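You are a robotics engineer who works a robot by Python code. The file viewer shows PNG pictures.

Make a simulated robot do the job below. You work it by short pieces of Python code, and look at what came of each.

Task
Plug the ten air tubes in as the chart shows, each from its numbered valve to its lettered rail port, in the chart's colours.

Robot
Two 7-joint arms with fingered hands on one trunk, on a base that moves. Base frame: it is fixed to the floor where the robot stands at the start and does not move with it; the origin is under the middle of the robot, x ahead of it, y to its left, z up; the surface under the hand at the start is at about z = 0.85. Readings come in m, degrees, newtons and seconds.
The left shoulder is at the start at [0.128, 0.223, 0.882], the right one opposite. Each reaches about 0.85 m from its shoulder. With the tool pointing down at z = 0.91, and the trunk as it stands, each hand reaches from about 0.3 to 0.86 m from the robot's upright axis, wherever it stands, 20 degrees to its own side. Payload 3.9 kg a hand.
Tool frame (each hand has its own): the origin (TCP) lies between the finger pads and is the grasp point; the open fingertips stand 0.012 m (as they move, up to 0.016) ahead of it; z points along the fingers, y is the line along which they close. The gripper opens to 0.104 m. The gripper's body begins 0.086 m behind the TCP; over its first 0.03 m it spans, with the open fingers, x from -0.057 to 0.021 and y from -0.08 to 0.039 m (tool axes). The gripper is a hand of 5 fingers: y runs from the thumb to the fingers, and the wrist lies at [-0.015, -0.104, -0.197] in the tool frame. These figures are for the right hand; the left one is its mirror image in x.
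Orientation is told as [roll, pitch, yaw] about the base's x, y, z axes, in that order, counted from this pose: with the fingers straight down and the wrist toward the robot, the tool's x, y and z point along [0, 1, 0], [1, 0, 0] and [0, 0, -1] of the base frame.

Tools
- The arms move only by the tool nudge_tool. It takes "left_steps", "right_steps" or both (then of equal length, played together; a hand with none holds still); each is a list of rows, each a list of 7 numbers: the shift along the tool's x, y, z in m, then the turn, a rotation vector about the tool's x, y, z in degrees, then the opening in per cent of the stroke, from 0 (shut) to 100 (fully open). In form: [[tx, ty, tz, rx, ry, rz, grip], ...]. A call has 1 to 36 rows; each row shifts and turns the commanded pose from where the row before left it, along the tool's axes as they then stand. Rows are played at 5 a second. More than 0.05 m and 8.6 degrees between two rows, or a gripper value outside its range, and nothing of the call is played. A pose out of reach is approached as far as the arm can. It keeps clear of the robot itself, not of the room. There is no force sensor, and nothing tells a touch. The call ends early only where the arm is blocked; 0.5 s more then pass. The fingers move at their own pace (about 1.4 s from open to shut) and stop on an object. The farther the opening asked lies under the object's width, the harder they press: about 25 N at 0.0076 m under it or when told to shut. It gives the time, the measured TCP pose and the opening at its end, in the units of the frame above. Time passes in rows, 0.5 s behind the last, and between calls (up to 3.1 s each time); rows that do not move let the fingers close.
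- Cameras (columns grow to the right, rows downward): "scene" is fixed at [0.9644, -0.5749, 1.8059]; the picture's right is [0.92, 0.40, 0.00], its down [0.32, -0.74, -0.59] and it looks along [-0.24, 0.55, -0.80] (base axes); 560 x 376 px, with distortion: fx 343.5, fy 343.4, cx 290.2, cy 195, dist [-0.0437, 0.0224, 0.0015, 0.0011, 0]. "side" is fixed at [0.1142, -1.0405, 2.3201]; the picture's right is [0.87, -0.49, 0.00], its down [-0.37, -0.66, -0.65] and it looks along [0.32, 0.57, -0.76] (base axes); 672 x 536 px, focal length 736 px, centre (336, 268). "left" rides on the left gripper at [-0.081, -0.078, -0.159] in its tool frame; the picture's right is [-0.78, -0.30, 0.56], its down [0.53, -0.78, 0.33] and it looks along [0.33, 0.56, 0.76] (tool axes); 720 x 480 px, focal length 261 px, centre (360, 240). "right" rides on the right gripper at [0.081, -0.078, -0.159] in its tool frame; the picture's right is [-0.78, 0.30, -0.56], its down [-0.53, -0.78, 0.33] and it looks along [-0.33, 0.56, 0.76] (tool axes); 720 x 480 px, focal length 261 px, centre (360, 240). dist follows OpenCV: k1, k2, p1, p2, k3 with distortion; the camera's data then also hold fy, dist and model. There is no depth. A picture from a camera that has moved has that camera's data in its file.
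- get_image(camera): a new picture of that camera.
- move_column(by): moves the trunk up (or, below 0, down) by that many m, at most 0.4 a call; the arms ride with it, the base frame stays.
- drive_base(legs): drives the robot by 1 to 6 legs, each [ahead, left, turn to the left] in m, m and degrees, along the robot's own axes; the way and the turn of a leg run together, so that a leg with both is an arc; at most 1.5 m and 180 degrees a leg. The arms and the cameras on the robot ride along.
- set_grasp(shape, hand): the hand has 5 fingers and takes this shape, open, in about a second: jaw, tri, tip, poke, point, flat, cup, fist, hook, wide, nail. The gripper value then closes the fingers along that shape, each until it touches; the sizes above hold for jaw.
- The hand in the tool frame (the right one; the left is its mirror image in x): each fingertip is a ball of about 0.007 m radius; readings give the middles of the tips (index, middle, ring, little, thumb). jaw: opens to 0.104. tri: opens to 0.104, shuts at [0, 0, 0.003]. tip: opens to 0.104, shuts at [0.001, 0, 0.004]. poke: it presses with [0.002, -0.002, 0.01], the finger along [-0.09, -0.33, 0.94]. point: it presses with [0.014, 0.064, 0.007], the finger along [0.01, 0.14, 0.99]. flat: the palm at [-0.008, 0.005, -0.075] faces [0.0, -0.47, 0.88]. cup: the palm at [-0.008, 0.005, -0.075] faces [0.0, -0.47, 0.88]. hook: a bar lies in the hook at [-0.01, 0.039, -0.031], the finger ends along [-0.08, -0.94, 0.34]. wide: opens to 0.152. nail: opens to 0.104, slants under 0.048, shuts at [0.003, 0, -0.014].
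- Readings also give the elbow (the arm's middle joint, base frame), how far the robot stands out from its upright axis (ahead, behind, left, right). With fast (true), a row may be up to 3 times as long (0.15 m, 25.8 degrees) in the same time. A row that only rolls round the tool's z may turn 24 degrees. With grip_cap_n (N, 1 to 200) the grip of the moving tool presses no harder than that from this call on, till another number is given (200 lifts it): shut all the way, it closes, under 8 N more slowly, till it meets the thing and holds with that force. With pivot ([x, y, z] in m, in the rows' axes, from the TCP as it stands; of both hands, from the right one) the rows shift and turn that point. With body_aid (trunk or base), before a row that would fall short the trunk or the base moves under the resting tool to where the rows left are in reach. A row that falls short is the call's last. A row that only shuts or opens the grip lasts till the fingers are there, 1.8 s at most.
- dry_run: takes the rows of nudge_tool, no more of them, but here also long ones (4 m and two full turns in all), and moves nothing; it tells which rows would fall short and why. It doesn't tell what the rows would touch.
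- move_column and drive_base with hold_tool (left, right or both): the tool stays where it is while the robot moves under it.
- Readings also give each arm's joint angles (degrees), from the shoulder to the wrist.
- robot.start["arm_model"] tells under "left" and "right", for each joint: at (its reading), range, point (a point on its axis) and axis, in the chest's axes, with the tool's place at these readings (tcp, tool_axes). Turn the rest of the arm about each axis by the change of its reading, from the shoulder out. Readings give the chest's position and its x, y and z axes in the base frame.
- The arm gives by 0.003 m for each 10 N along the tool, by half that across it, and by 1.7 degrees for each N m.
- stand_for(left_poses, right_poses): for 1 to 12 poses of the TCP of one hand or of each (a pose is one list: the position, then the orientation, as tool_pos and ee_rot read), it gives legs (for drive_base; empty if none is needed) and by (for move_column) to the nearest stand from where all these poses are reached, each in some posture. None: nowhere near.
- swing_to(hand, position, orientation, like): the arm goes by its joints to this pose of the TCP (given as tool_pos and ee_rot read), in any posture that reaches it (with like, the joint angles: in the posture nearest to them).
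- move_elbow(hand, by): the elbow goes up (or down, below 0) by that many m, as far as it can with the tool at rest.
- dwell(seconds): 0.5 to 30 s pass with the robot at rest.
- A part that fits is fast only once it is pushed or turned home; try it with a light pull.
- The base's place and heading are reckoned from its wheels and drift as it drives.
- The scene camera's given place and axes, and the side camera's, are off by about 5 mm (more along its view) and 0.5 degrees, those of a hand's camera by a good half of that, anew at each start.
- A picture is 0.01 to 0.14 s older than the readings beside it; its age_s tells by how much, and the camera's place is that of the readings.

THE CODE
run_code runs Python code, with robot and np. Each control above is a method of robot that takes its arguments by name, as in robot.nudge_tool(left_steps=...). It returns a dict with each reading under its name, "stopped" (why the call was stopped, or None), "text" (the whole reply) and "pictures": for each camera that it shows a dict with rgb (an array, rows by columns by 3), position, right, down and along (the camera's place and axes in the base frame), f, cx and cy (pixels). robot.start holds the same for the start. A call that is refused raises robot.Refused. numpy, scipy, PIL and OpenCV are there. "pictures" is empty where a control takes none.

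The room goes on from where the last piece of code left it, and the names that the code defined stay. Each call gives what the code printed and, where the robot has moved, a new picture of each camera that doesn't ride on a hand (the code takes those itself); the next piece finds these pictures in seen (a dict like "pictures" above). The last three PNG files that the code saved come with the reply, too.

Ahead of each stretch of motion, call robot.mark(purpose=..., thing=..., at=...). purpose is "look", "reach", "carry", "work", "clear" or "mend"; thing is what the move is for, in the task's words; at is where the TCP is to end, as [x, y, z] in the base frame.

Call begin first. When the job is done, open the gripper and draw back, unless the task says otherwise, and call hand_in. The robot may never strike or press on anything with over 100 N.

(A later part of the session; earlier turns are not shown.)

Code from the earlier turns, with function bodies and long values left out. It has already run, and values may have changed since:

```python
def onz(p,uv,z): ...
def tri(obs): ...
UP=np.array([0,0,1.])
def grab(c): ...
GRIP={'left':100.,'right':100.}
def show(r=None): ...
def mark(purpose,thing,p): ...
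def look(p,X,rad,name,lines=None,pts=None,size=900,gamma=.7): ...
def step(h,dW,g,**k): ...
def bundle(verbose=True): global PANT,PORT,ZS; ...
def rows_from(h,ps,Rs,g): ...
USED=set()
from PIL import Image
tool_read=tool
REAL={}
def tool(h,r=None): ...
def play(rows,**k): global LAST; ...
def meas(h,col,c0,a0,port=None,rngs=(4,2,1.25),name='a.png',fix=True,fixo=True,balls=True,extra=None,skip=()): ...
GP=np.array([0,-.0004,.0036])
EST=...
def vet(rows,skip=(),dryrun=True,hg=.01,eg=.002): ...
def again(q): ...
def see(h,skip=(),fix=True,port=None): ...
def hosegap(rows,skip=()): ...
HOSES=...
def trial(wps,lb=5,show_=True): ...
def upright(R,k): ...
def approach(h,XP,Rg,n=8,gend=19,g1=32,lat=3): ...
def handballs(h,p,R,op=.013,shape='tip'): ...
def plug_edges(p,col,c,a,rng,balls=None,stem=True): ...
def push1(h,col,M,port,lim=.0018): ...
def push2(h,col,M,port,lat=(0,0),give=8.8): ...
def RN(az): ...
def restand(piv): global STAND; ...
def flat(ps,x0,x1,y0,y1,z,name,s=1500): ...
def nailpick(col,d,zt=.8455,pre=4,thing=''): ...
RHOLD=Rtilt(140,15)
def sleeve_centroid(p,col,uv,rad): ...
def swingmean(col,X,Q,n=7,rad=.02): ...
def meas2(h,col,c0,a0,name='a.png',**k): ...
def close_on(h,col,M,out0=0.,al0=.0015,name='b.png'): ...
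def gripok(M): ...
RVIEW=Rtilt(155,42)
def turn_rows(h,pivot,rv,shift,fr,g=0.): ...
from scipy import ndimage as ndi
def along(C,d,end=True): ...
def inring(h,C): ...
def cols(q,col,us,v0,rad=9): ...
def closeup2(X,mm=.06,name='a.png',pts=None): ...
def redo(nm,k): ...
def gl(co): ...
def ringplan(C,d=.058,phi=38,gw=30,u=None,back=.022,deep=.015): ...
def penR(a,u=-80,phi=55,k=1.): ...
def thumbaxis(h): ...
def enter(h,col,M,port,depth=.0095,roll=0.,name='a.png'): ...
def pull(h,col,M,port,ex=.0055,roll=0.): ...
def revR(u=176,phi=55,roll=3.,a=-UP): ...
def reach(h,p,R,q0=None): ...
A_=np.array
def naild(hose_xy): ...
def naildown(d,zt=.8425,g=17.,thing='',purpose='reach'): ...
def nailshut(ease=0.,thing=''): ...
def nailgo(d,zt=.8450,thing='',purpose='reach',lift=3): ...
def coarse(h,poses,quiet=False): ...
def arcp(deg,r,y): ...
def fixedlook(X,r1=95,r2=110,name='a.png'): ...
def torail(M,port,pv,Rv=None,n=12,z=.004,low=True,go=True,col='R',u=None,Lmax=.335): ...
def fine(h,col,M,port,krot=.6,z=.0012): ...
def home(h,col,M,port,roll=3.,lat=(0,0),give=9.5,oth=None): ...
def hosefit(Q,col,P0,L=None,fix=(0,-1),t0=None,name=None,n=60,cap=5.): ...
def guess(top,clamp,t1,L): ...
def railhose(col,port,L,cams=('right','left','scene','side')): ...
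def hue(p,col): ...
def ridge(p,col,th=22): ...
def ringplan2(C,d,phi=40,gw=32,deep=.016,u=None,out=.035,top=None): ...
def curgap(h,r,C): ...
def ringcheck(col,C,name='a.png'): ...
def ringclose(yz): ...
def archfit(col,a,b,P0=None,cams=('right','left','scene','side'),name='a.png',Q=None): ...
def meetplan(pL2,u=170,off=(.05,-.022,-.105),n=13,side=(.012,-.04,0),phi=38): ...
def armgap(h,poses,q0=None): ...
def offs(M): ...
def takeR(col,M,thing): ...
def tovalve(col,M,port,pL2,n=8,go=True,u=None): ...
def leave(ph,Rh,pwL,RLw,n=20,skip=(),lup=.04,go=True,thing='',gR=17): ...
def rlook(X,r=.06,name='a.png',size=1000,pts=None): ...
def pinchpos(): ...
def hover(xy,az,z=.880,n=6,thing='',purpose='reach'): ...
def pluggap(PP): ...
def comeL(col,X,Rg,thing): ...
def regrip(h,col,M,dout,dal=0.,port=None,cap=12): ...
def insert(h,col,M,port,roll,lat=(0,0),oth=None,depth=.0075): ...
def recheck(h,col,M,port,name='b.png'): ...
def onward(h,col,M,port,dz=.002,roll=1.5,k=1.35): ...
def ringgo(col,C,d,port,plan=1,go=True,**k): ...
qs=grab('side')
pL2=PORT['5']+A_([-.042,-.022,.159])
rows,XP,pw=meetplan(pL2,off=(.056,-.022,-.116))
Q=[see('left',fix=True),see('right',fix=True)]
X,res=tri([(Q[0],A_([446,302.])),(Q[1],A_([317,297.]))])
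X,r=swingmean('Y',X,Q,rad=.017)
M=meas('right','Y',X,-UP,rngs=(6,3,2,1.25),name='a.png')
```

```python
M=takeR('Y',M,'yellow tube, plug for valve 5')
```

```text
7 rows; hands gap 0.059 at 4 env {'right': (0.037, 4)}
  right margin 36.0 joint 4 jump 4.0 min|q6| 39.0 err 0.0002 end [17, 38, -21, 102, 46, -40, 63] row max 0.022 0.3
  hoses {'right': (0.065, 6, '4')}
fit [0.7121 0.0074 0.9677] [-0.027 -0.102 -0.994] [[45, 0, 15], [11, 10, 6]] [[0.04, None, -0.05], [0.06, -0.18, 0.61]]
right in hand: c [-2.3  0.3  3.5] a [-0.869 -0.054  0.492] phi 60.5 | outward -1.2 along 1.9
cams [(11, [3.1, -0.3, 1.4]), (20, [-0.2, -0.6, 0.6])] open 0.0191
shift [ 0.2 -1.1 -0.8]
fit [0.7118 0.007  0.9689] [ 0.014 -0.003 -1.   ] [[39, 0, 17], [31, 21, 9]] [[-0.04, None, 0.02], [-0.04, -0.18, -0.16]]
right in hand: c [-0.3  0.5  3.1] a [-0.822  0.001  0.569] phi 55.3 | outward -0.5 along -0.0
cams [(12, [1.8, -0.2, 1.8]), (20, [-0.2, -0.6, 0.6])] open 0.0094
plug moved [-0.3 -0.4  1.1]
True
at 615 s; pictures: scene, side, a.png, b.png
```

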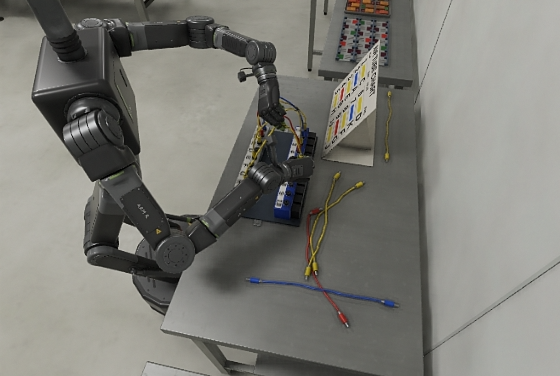

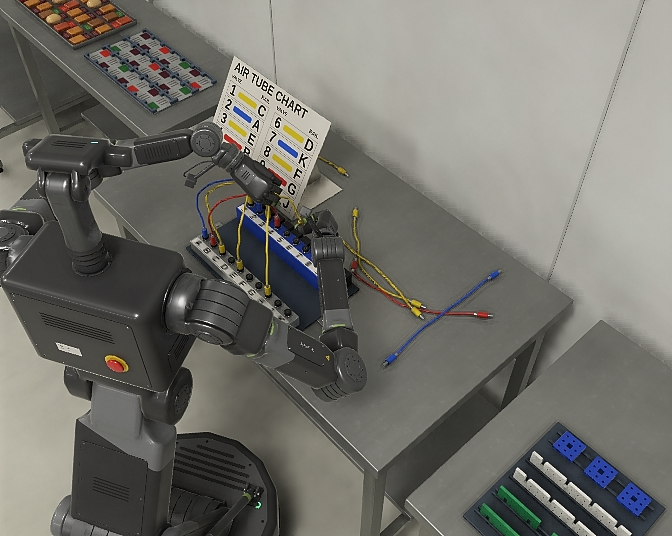

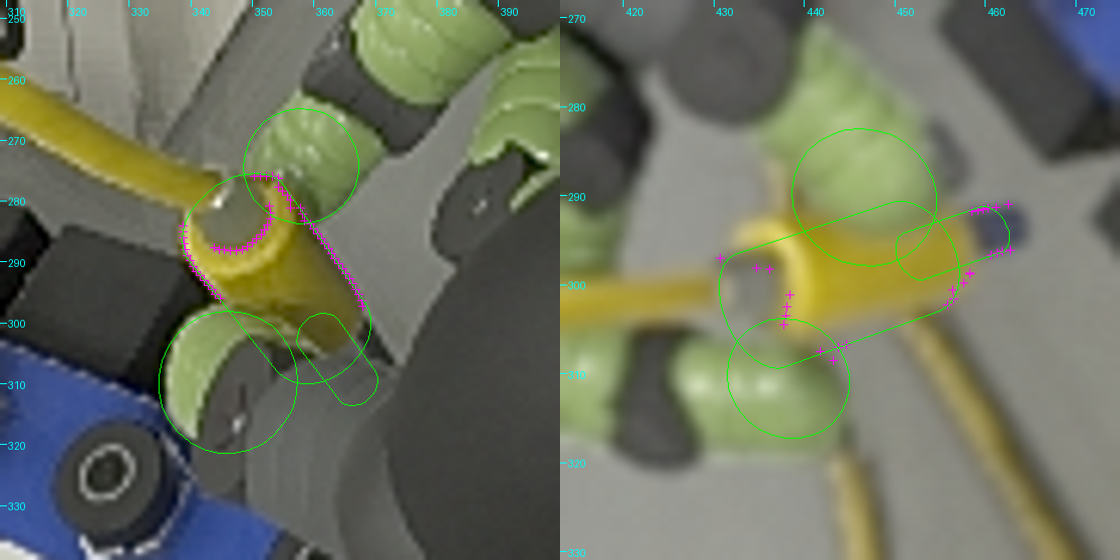

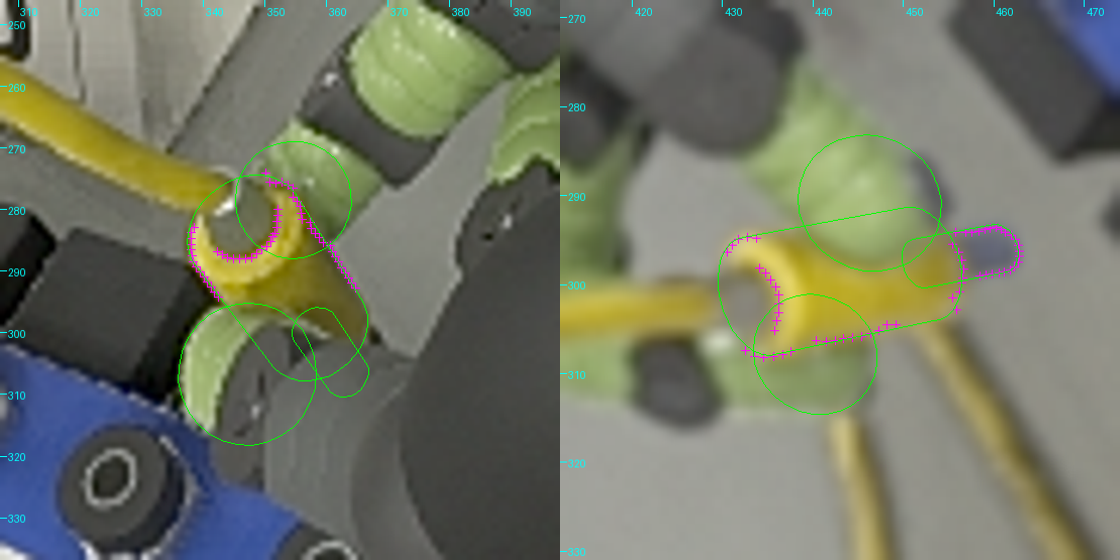

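```python
M=tovalve('Y',M,'5',PORT['5']+A_([-.031,-.013,.140]))
```

```text
8 rows; hands gap 0.032 at 5 env {'right': (0.02, 7), 'left': (0.106, 7)}
  right margin 41.0 joint 4 jump 2.0 min|q6| 40.0 err 0.0001 end [17, 32, -23, 102, 38, -41, 66] row max 0.012 0.2
  left margin 34.0 joint 2 jump 1.0 min|q6| 53.0 err 0.0001 end [77, 11, -76, 76, 102, -53, -89] row max 0.005 0.0
  hoses {'right': (0.027, 5, '4'), 'left': (0.023, 7, '3')}
hands gap at home 0.028
fit [0.6921 0.0451 0.9528] [ 0.003  0.004 -1.   ] [[39, 0, 17], [35, 22, 11]] [[-0.14, None, -0.12], [0.07, -0.01, -0.12]]
right in hand: c [-0.6  0.9  3.8] a [-0.816  0.002  0.578] phi 54.7 | outward -0.2 along 0.6
tip - port [0.1 1.2 3. ] tilt 0.3 cams [(4, [2.3, 1.8, 0.9]), (16, [-0.4, -1.1, -0.0])] open 0.0094
at 617 s; pictures: scene, side, a.png
```

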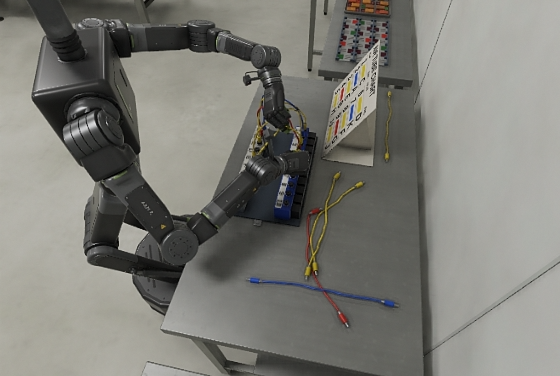

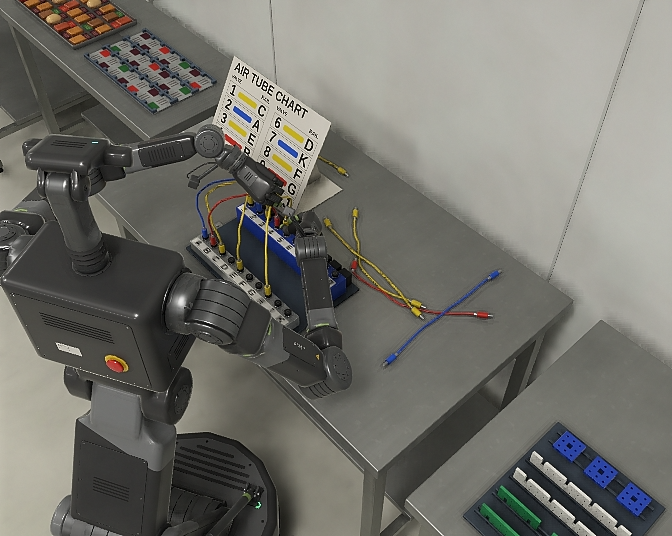

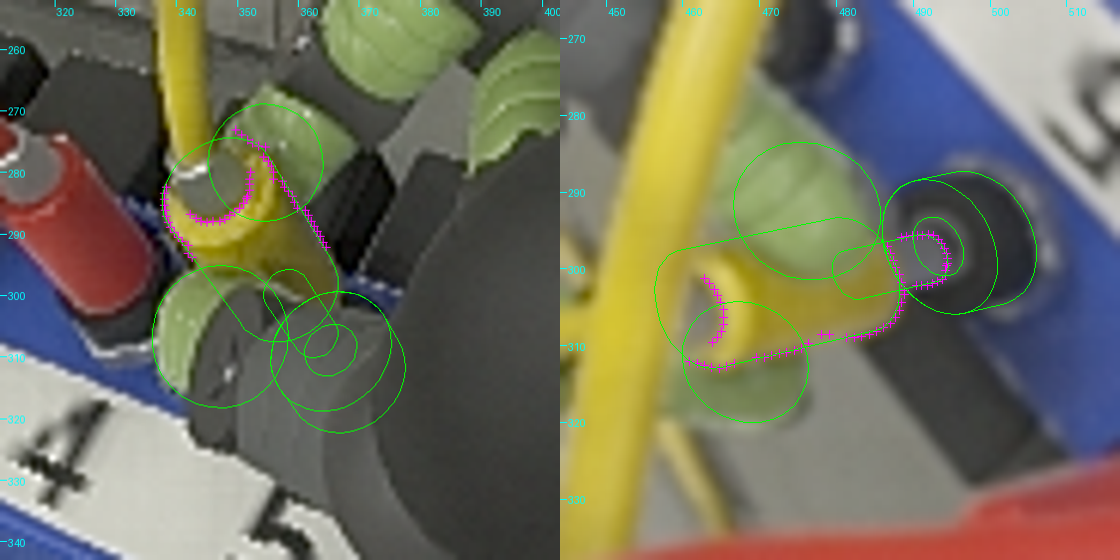

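```python
M=insert('right','Y',M,'5',5,oth=(0.002,0,-.008))
```

```text
fit [0.6924 0.0435 0.9441] [-0.048  0.068 -0.997] [[35, 0, 17], [43, 0, 12]] [[-0.17, None, -0.07], [-0.0, None, -0.18]]
right in hand: c [0.  0.7 3.8] a [-0.775 -0.045  0.631] phi 50.8 | outward 0.1 along 0.0
tip - port [-0.9  1.3 -5.6] tilt 4.8 cams [(5, [1.8, 0.2, 2.9]), (15, [-0.2, -1.2, 0.1])] open 0.0081
give [ 0.8 -0.8  1.3] turn [0.24 0.33 0.01]
push 15.3
hands gap 0.03
fit [0.6924 0.0442 0.9368] [-0.027  0.019 -0.999] [[36, 0, 16], [49, 0, 13]] [[0.02, None, -0.32], [0.04, None, -0.03]]
right in hand: c [1.4 0.9 3.3] a [-0.809 -0.111  0.577] phi 54.5 | outward 0.6 along -1.5
tip - port [ -0.5   0.7 -13. ] tilt 1.9 cams [(5, [1.8, 0.4, 2.8]), (13, [0.5, -1.2, 0.3])] open 0.0084
give [ 0.8 -0.5  7.7] turn [0.93 0.23 0.05]
[[0.0001, 0.0097, 0.0036], [0.0034, -0.0111, 0.0019]]
at 620 s; pictures: scene, side, b.png
```

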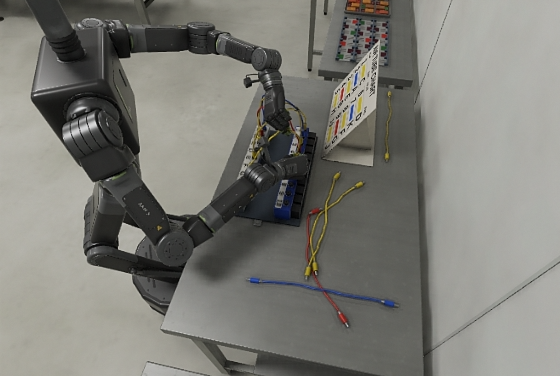

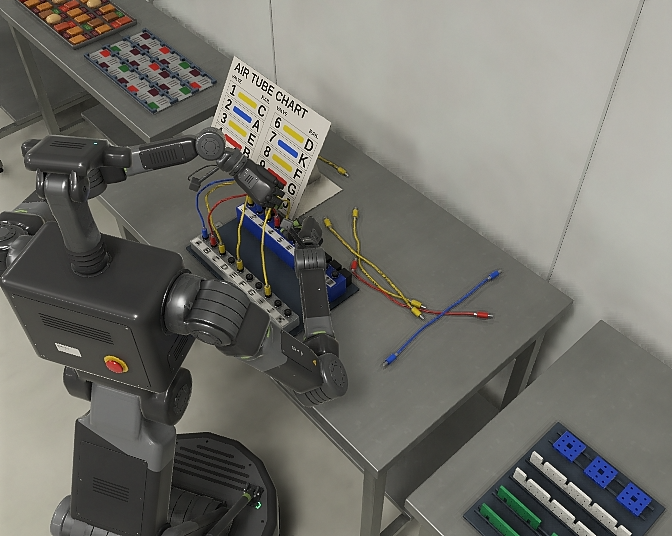

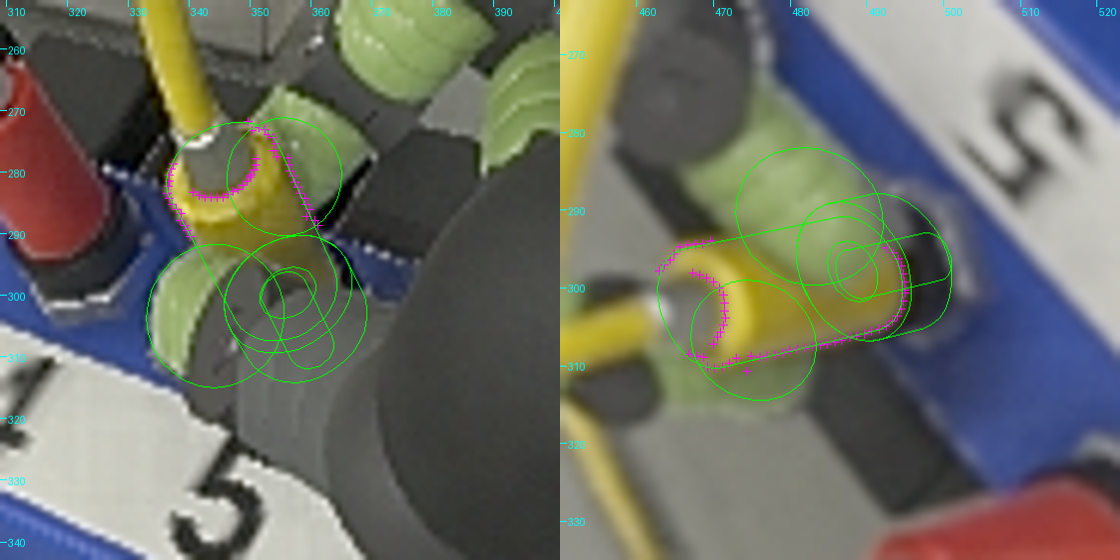

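```python
M=pull('right','Y',M,'5',roll=-5)
```

```text
fit [0.6917 0.044  0.9368] [ 0.007  0.025 -1.   ] [[23, 0, 17], [48, 0, 10]] [[0.09, None, -0.09], [0.06, None, -0.2]]
right in hand: c [-1.2  0.5  3.9] a [-0.805  0.012  0.593] phi 53.6 | outward -0.5 along 1.1
tip - port [ -0.3   0.7 -13. ] tilt 1.5 cams [(4, [2.3, -1.4, 1.1]), (13, [-0.1, -1.1, 0.1])] open 0.0075
give [ 0.2  0.4 -2.9] turn [ 0.07  0.17 -0.19]
at 621 s; pictures: scene, side, c.png
```

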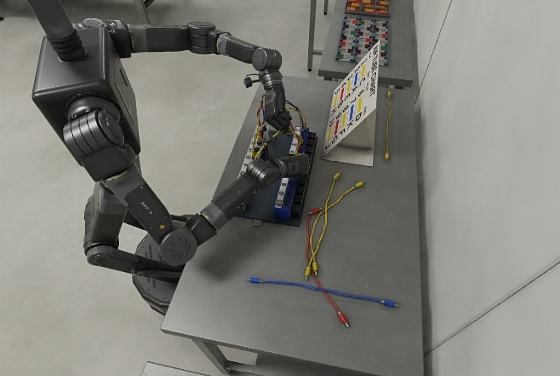

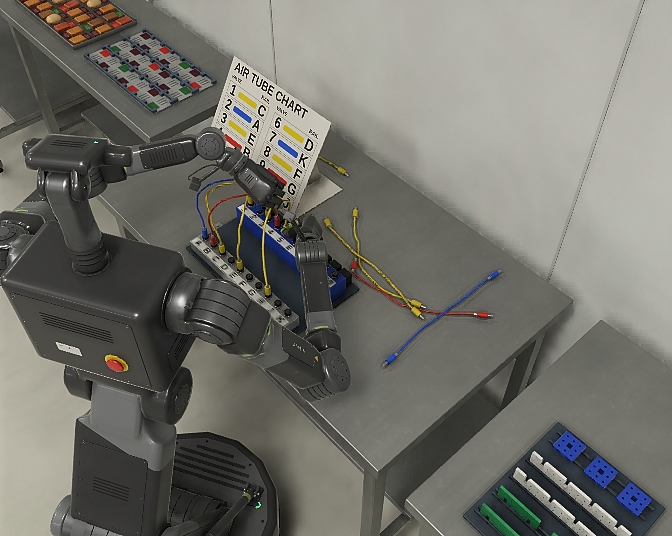

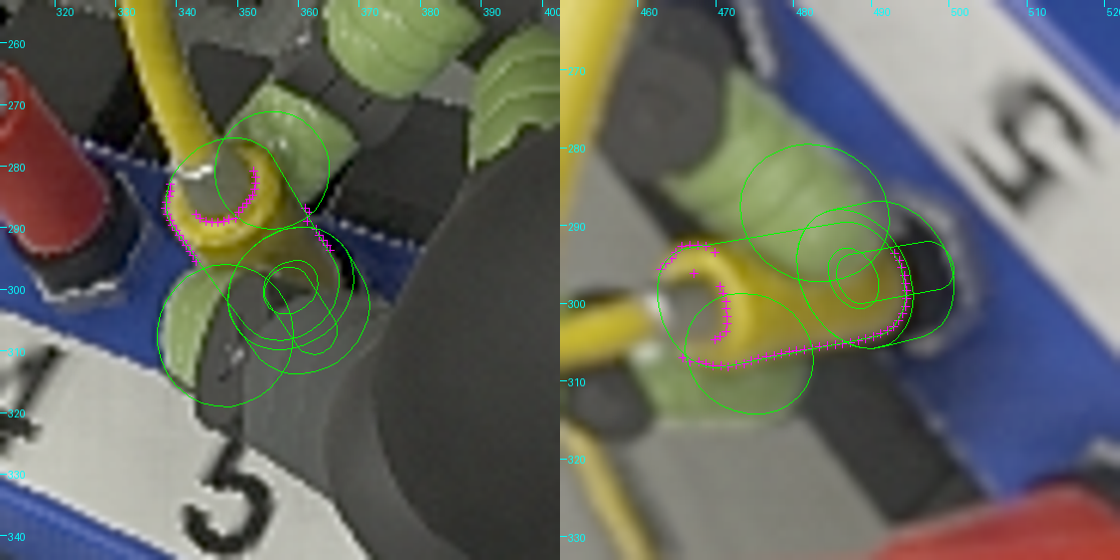

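```python
USED.add('5')
print(RHOLD,RVIEW)
```

```text
(X, r1=95, r2=110, name='a.png')
[[-0.7399  0.6428 -0.1983]
 [ 0.6209  0.766   0.1664]
 [ 0.2588  0.     -0.9659]] [[-0.6735  0.4226 -0.6064]
 [ 0.3141  0.9063  0.2828]
 [ 0.6691  0.     -0.7431]]
at 621 s; pictures: none, as the robot has not moved
```

```python
Q=fixedlook(A_([.83,-.17,.853]),r1=90,r2=100)
for nm,uv in dict(Y3a=(336,176),Y4a=(359,185),Y3b=(308,270),Y4b=(315,267),R2a=(314,211),R2b=(344,319),B1a=(255,280),B1b=(389,303)).items(): print(nm,onz(Q[0],A_(uv,float),.857).round(3))
```

```text
Y3a [0.835 0.049 0.857]
Y4a [0.919 0.023 0.857]
Y3b [ 0.793 -0.329  0.857]
Y4b [ 0.812 -0.316  0.857]
R2a [ 0.779 -0.117  0.857]
R2b [ 0.912 -0.453  0.857]
B1a [ 0.646 -0.39   0.857]
B1b [ 1.032 -0.385  0.857]
at 621 s; pictures: a.png
```

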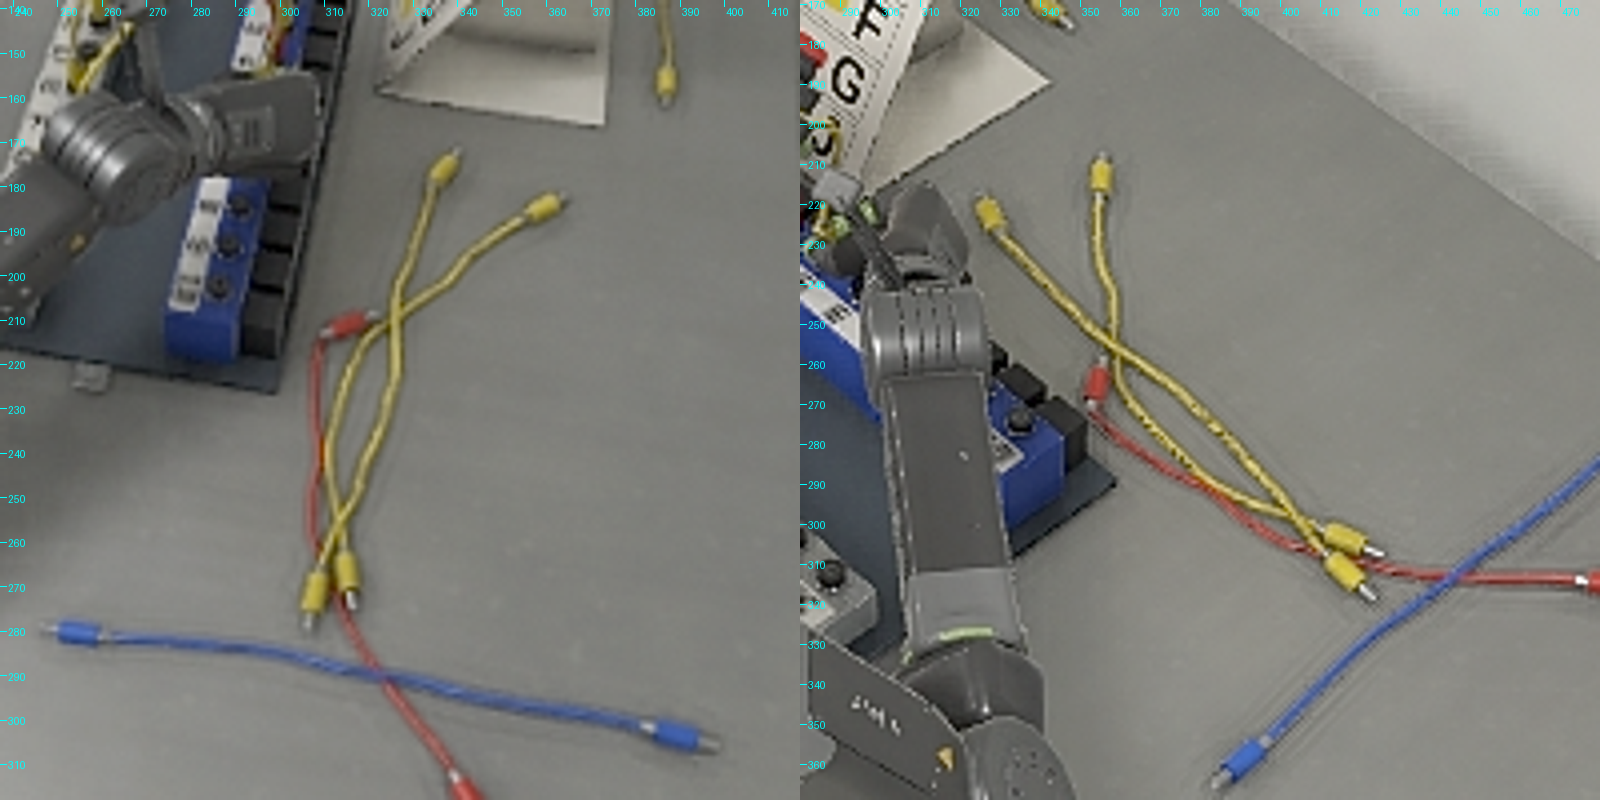

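```python
for uv in [(310,263),(312.5,256),(316,249),(319,242),(323,233),(325,224),(325.5,212)]: print('Y3',onz(Q[0],A_(uv,float),.855).round(4))
for uv in [(313.5,261),(311.5,250),(310.7,242),(311,233),(314,222)]: print('Y4',onz(Q[0],A_(uv,float),.855).round(4))
RLw=revR(172); XP=A_([.475,.082,1.0]); pwL=XP-RLw@GP-RLw[:,2]*.048
HOSES['5']=archfit('Y','H','5',name='b.png'); print(HOSES['5'].round(3)[::3])
rows,ok=leave(A_([.808,-.243,.897]),RN(76),pwL,RLw,skip=('5',),go=False)
```

```text
Y3 [ 0.7952 -0.3049  0.855 ]
Y3 [ 0.7991 -0.2804  0.855 ]
Y3 [ 0.8062 -0.2547  0.855 ]
Y3 [ 0.8119 -0.2286  0.855 ]
Y3 [ 0.8199 -0.1938  0.855 ]
Y3 [ 0.8218 -0.1591  0.855 ]
Y3 [ 0.8174 -0.112   0.855 ]
Y4 [ 0.8046 -0.2964  0.855 ]
Y4 [ 0.793  -0.2607  0.855 ]
Y4 [ 0.7863 -0.2335  0.855 ]
Y4 [ 0.7823 -0.2011  0.855 ]
Y4 [ 0.7856 -0.1582  0.855 ]
length 0.342 seen [26, 56, 26, 35]
[[ 0.537 -0.07   0.934]
 [ 0.539 -0.066  0.949]
 [ 0.545 -0.055  0.961]
 [ 0.552 -0.041  0.969]
 [ 0.561 -0.026  0.977]
 [ 0.571 -0.014  0.986]
 [ 0.58  -0.003  0.995]
 [ 0.59   0.006  1.005]
 [ 0.601  0.013  1.017]
 [ 0.613  0.02   1.031]
 [ 0.625  0.026  1.044]
 [ 0.639  0.03   1.054]
 [ 0.653  0.033  1.058]
 [ 0.669  0.035  1.056]
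 [ 0.683  0.036  1.048]
 [ 0.695  0.036  1.035]
 [ 0.702  0.037  1.021]
 [ 0.703  0.039  1.004]
 [ 0.701  0.04   0.987]
 [ 0.696  0.043  0.969]]
20 rows; hands gap 0.029 at 0 env {'right': (0.011, 0), 'left': (0.099, 0)}
  right margin 32.0 joint 4 jump 5.0 min|q6| 39.0 err 0.0002 end [27, 51, -29, 93, 23, -78, 66] row max 0.028 4.2
  left margin 10.0 joint 4 jump 7.0 min|q6| 26.0 err 0.0002 end [56, 58, -78, 131, 86, -26, -87] row max 0.027 1.9
  hoses {'right': (0.034, 0, '4'), 'left': (0.017, 0, '3')}
  left later 0.04 arm (0.238, 0.105) (0.093, 0.097)
at 621 s; pictures: scene, side, b.png
```

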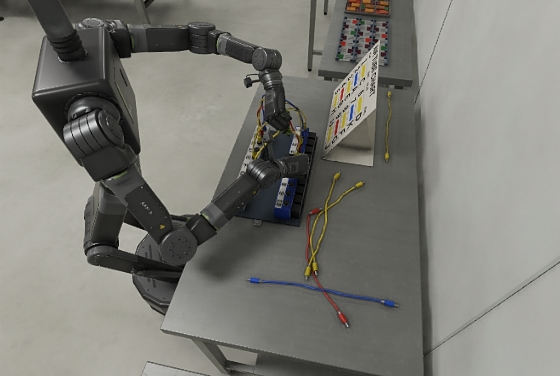

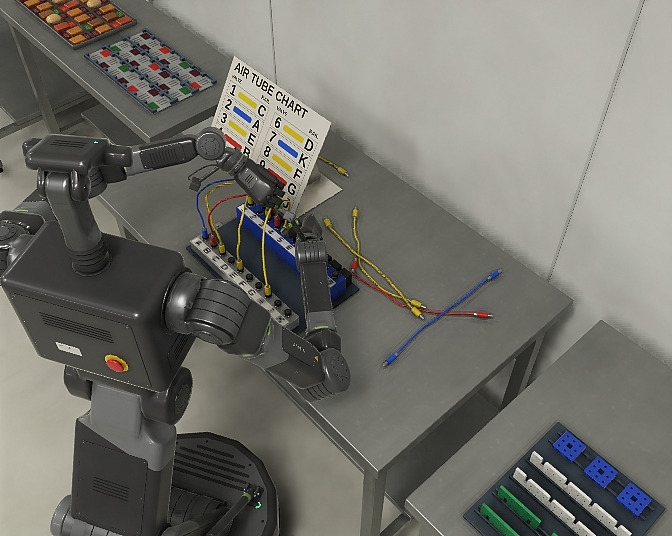

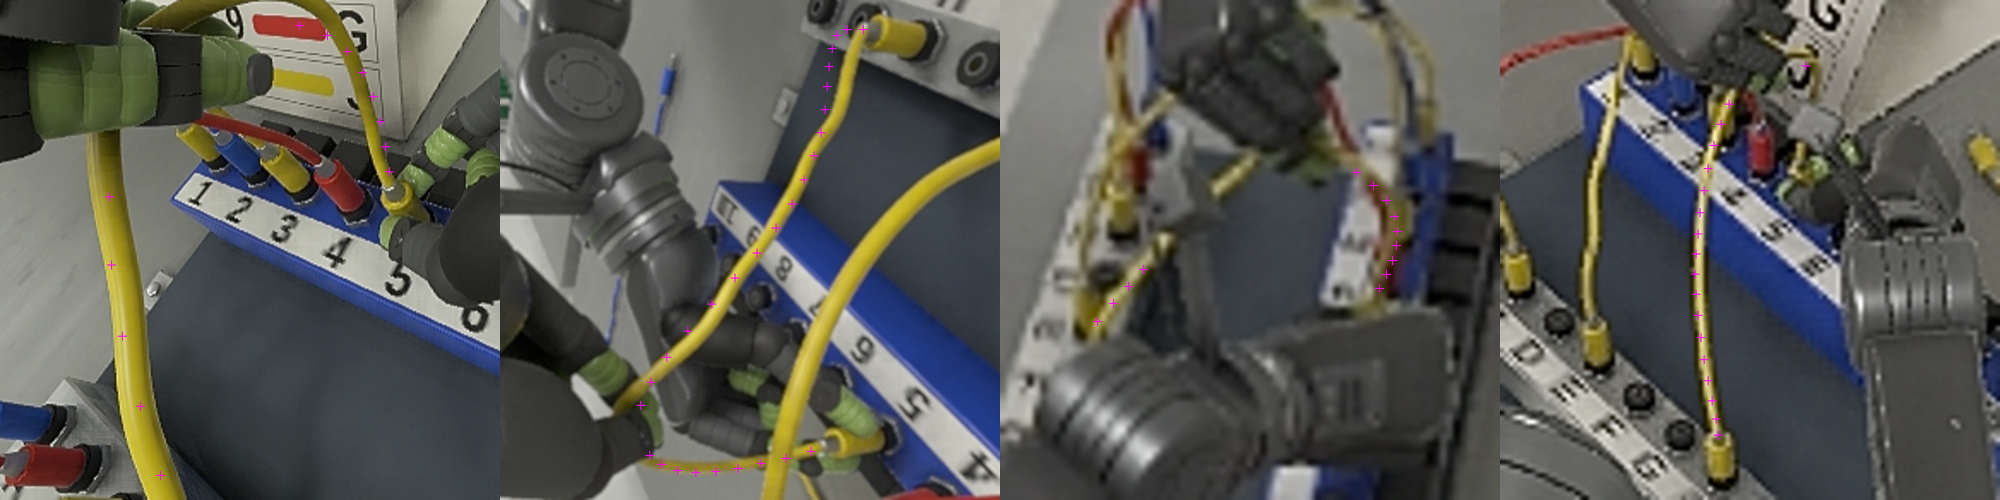

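```python
mark('clear','yellow tube in valve 5',tool('right')[0])
LAST=robot.set_grasp(shape='nail',hand='right'); GRIP['right']=100; EST['right']=None; EST['left']=None
rows,ok=leave(A_([.806,-.246,.897]),RN(76),pwL,RLw,skip=('5',),thing='yellow tube for 6 to D')
q=rlook(A_([.803,-.255,.855]),r=.08)
```

```text
20 rows; hands gap 0.029 at 0 env {'right': (0.013, 0), 'left': (0.098, 0)}
  right margin 32.0 joint 4 jump 5.0 min|q6| 39.0 err 0.0002 end [26, 52, -29, 93, 23, -78, 66] row max 0.028 4.3
  left margin 10.0 joint 4 jump 7.0 min|q6| 26.0 err 0.0002 end [56, 58, -77, 132, 86, -26, -87] row max 0.027 1.9
  hoses {'right': (0.059, 0, '4'), 'left': (0.017, 0, '3')}
  left later 0.04 arm (0.237, 0.103) (0.092, 0.099)
left: p [0.4331 0.0889 1.0295] open 0.0462 q [57.4, 57.9, -78.9, 131.9, 84.7, -25.2, -85.4] elbow [0.064 0.41  1.165]
right: p [ 0.8038 -0.2465  0.8952] open 0.0177 q [25.2, 52.0, -28.2, 93.7, 23.0, -78.0, 66.1] elbow [ 0.489 -0.454  1.083]
t 626.9 stopped None chest z 1.2644
0 [0. 0. 0.]
at 627 s; pictures: scene, side, a.png
```

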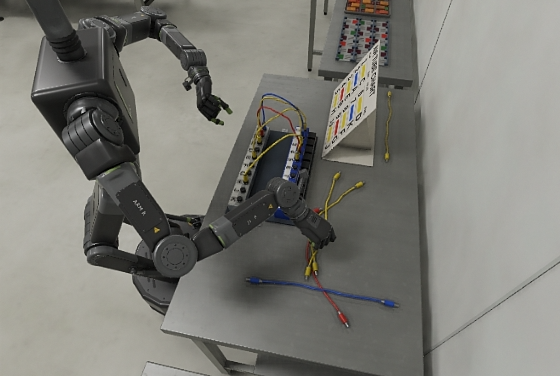

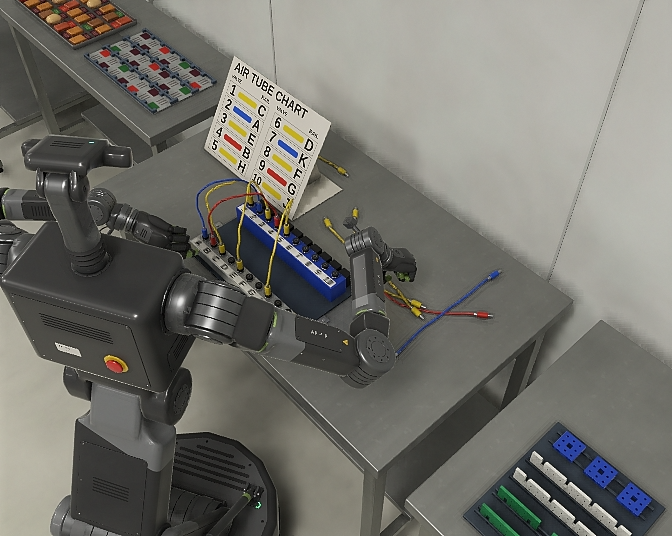

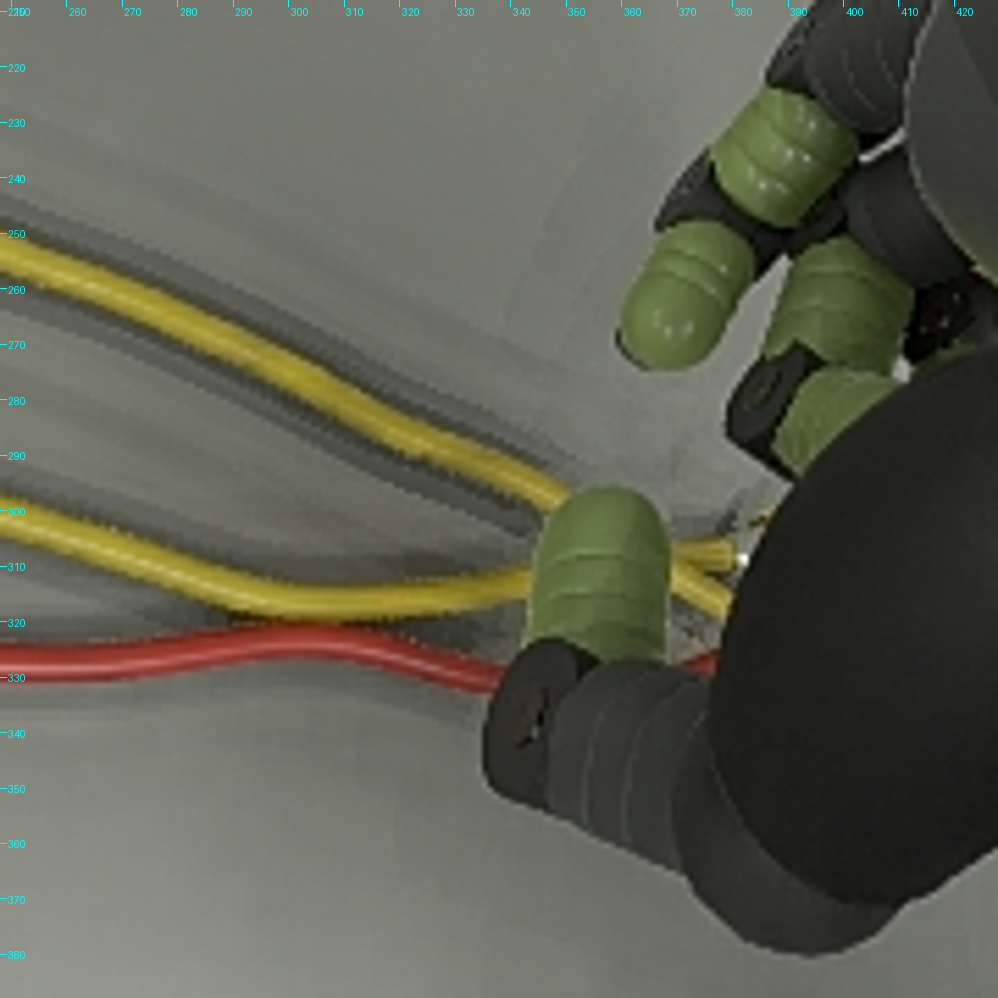

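```python
pp=pinchpos(); Rr=REAL['right'][1]; print(pp,LAST['right_fingertips'])
def inhand(q,uv,z): X=onz(q,A_(uv,float),z); return (((X-pp)@Rr)[:2]*1e3).round(1).tolist(),X.round(4).tolist()
U=cols(q,'Y',[300,310,322,330,338,345],[276,282,288,291,294,297],rad=6)
for u,z in zip(U,[.8525,.8525,.853,.854,.855,.856]): print('Y3',u.round(1),inhand(q,u,z))
print('Y3',inhand(q,(372,312.5),.858),inhand(q,(378,316),.858))
U=cols(q,'Y',[300,310,322,330,338,378],[316,316,316,315,313,308],rad=5)
for u,z in zip(U,[.8525,.8525,.8525,.853,.853,.856]): print('Y4',u.round(1),inhand(q,u,z))
U=cols(q,'R',[300,310,322,330,335,374],[323,324,327,329,330,328],rad=5)
for u in U: print('R2',u.round(1),inhand(q,u,.8525))
Qf=fixedlook(A_([.80,-.28,.855]),r1=22,r2=26,name='b.png')
```

```text
[ 0.8008 -0.2444  0.8939] [[0.0033, 0.0168, -0.0144], [-0.0096, -0.0037, -0.0474], [-0.0247, -0.0076, -0.055], [-0.037, -0.0079, -0.0617], [0.0016, -0.0175, -0.0154]]
Y3 [300.5 275.1] ([28.1, 6.9], [0.8141, -0.2188, 0.8525])
Y3 [310.5 280.7] ([18.3, 7.0], [0.8119, -0.2284, 0.8525])
Y3 [322.5 287. ] ([6.4, 7.3], [0.8093, -0.2399, 0.853])
Y3 [330.5 289.7] ([-0.9, 8.5], [0.8086, -0.2473, 0.854])
Y3 [338.5 293.1] ([-8.6, 9.0], [0.8073, -0.255, 0.855])
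Y3 [345.5 296.4] ([-15.6, 9.2], [0.8058, -0.2618, 0.856])
Y3 ([-45.1, 7.8], [0.7973, -0.2901, 0.858]) ([-52.4, 7.8], [0.7956, -0.2972, 0.858])
Y4 [300.5 318.9] ([12.5, -24.3], [0.7801, -0.2264, 0.8525])
Y4 [310.5 318.2] ([5.1, -20.3], [0.7822, -0.2345, 0.8525])
Y4 [322.5 316.3] ([-3.8, -14.4], [0.7857, -0.2446, 0.8525])
Y4 [330.5 315.4] ([-10.0, -10.8], [0.7877, -0.2515, 0.853])
Y4 [338.5 313.8] ([-16.5, -6.4], [0.7905, -0.2589, 0.853])
Y4 [378.5 308. ] ([-51.9, 15.8], [0.8034, -0.2986, 0.856])
R2 [300.5 323.3] ([11.1, -27.2], [0.7769, -0.2271, 0.8525])
R2 [310.5 324. ] ([3.2, -24.3], [0.7778, -0.2354, 0.8525])
R2 [322.5 327. ] ([-7.3, -22.1], [0.7774, -0.2462, 0.8525])
R2 [330.5 329.1] ([-14.7, -20.6], [0.777, -0.2537, 0.8525])
R2 [335.5 330.2] ([-19.3, -19.5], [0.777, -0.2584, 0.8525])
R2 [374.5 327.6] ([-55.7, -1.3], [0.7859, -0.2982, 0.8525])
at 627 s; pictures: b.png
```

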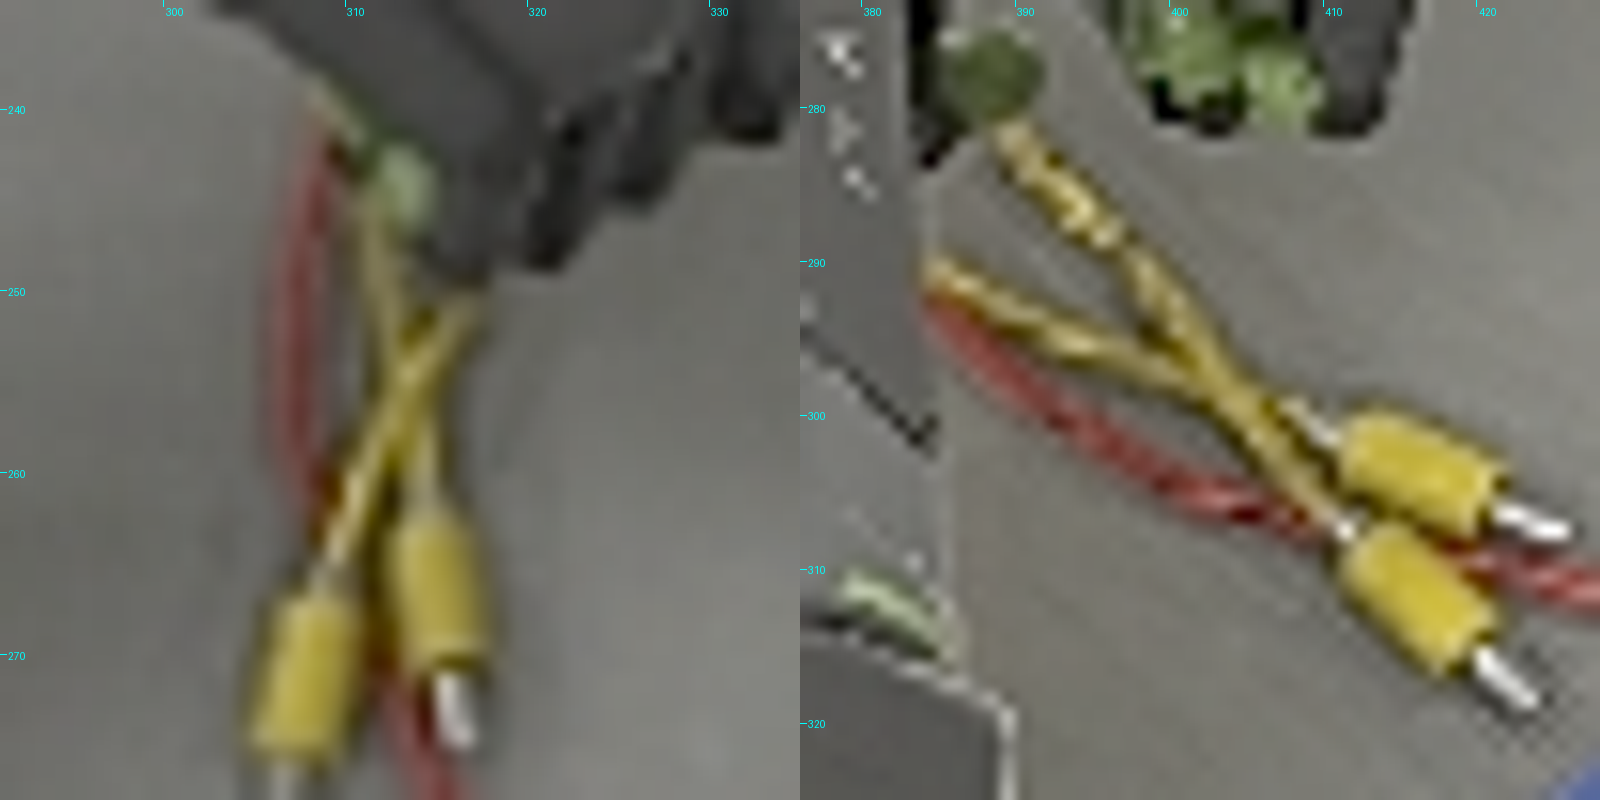

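```python
q['rgb']=np.mean([again(q)['rgb'].astype(float) for i in range(10)],0)
B_=q['rgb'][...,2]; G_=q['rgb'][...,1]
crop=q['rgb'][255:340,255:390]; im=np.clip((crop-45)/(135-45),0,1)**.9*255
Image.fromarray(im.astype(np.uint8)).resize((135*11,85*11),Image.BICUBIC).save('a.png')
q['rgb']=q['rgb'].astype(np.uint8)
for u in range(270,346,6):
    v=cols(q,'Y',[u],[np.interp(u,[250,300,322,345],[254,275,287,296.4])],rad=6)[0,1]
    t=np.arange(-13,14,1.); pr_=ndi.map_coordinates(B_,[v-.5+t,np.full(len(t),u)],order=1); print(u,round(v,1),' '.join('%3d'%x for x in pr_))
```

```text
270 261.4  85  80  82  65  64  65  67  50  44  25  38  35  28  50  46  35  35  29  39  45  71  62  60  61  79  80  80
276 264.0  84  83  72  62  62  63  66  56  36  38  42  32  31  39  39  36  29  23  34  49  62  62  58  65  75  78  77
282 266.8  83  81  75  61  62  62  62  52  36  29  41  32  28  36  38  33  34  23  32  47  65  62  57  63  81  77  76
288 269.2  80  82  81  66  61  63  63  49  38  20  42  40  26  42  44  35  35  34  37  41  59  64  56  54  72  76  75
294 272.1  77  79  72  60  57  58  60  47  32  26  35  32  30  43  38  31  33  26  29  43  56  59  53  51  67  74  74
300 275.1  74  75  73  61  54  56  51  41  28  20  34  37  28  32  34  28  28  30  30  36  41  51  52  47  63  73  72
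306 278.2  73  74  70  56  53  55  48  46  29  27  42  37  27  25  30  28  29  25  25  36  37  47  49  47  56  70  71
312 281.7  73  74  68  50  52  55  46  45  27  24  54  35  22  28  33  28  30  29  28  35  42  51  47  46  59  70  70
318 285.1  70  71  66  56  54  58  55  43  32  29  32  29  24  37  37  38  31  18  24  44  49  46  44  64  73  70  70
324 287.5  73  70  73  51  54  56  62  39  35  35  41  26  24  36  47  26  10  15  33  49  46  43  42  40  71  70  74
330 289.7  75  73  72  72  54  57  59  61  37  31  31  40  25  25  29  23  27  21  32  36  51  47  45  49  71  66  67
336 292.3  78  75  73  59  58  61  63  44  38  34  50  27  23  36  26  32  20  21  30  41  48  48  44  55  68  62  58
342 294.8  79  79  77  74  71  62  64  59  38  31  30  35  28  34  41  34  31  23  35  42  45  42  36  45  64  55  53
at 627 s; pictures: a.png
```

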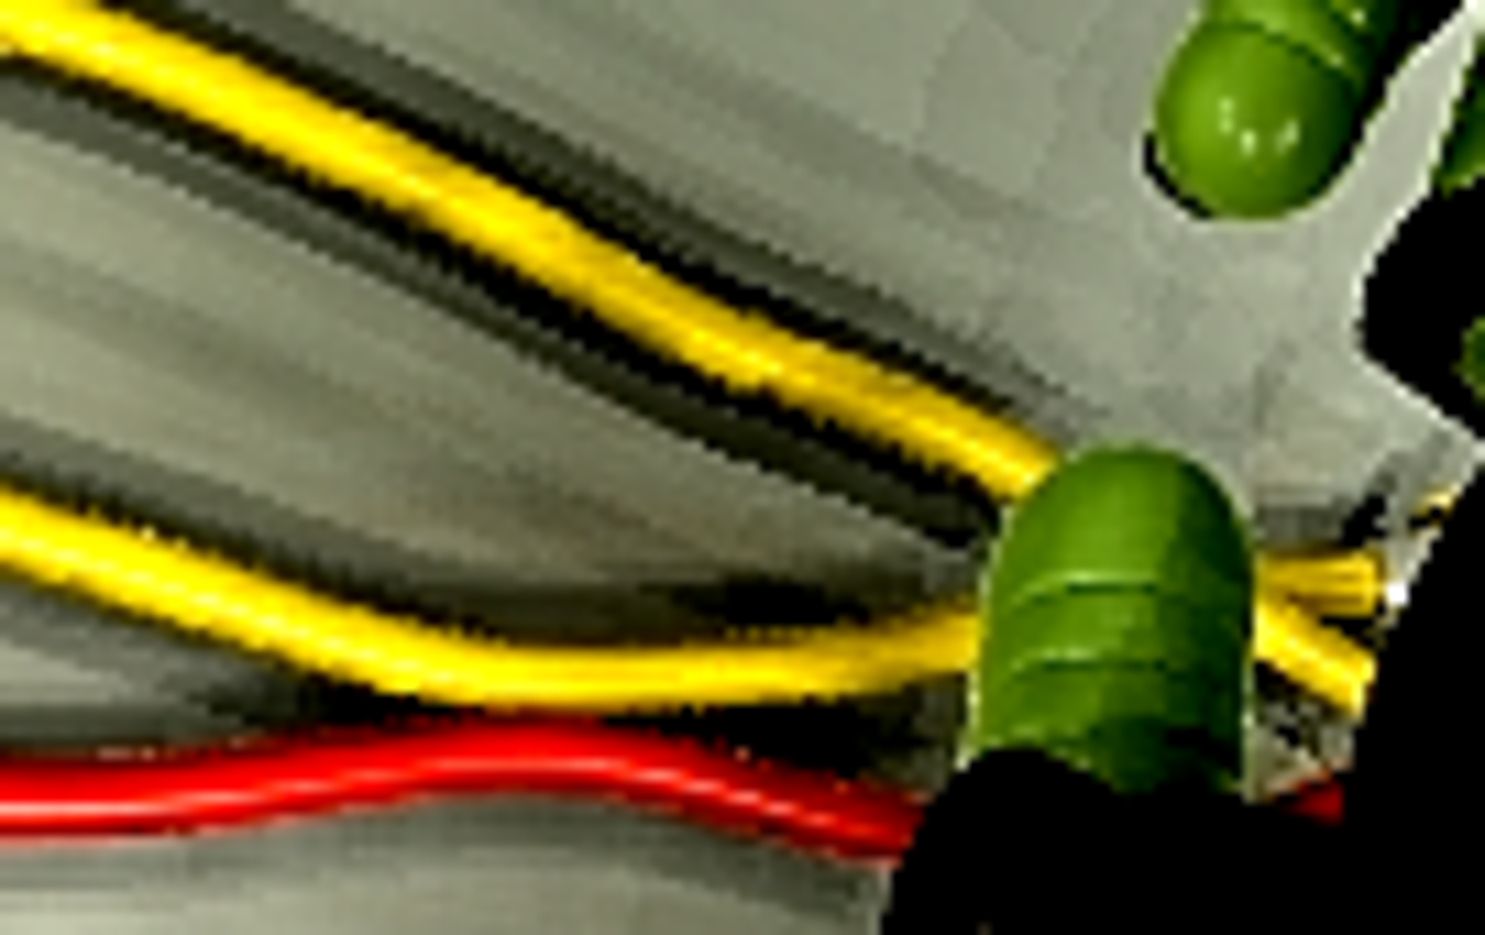

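```python
def nailgo2(d,zt=.8450,thing='',purpose='reach',lift=3,g0=12.):
    h='right'; pt,Rt=tool(h); dz=zt-pt[2]; pre=4 if pt[2]>.885 else 0; n=pre+4
    f_=np.linspace(0,max(0,(pt[2]-.875)/-dz),pre+1)[1:]; f0=f_[-1] if pre else 0; f_=np.r_[f_,f0+(1-f0)*np.array([.38,.72,.92,1])]
    ps=pt+np.outer(np.minimum(1,(np.arange(n)+1)/max(2,pre)),np.r_[d,0])+np.outer(f_,[0,0,dz])
    mark(purpose,thing,ps[-1]); r=rows_from(h,ps,[Rt]*n,g0); g=[0,0,0,0,0,0]; t0=LAST['t']
    play({h:r+[g+[g0],g+[0.]]+[step(h,(0,0,.008),0)]*lift},grip_cap_n=5); print('took',LAST['t']-t0,np.array(LAST['right_fingertips'])[[0,4]].tolist(),tool_read(h)[0].round(4))
    q=grab(h); p,R=tool_read(h); look(q,p+R@[0,0,-.012],60,'a.png',size=800,gamma=.7); return q
d=(Rr@[-.0088,.0112,0])[:2]; print(d,tool('right')[0],REAL['right'][0])
q=nailgo2(d,zt=.8452,thing='yellow tube for 6 to D')
```

```text
[ 0.0087 -0.0112] [ 0.8038 -0.2465  0.8952] [ 0.7999 -0.2473  0.8939]
took 3.6000000000000227 [[0.0034, 0.0047, -0.0131], [0.0035, -0.0106, -0.0149]] [ 0.8121 -0.2556  0.8697]
at 631 s; pictures: scene, side, a.png
```

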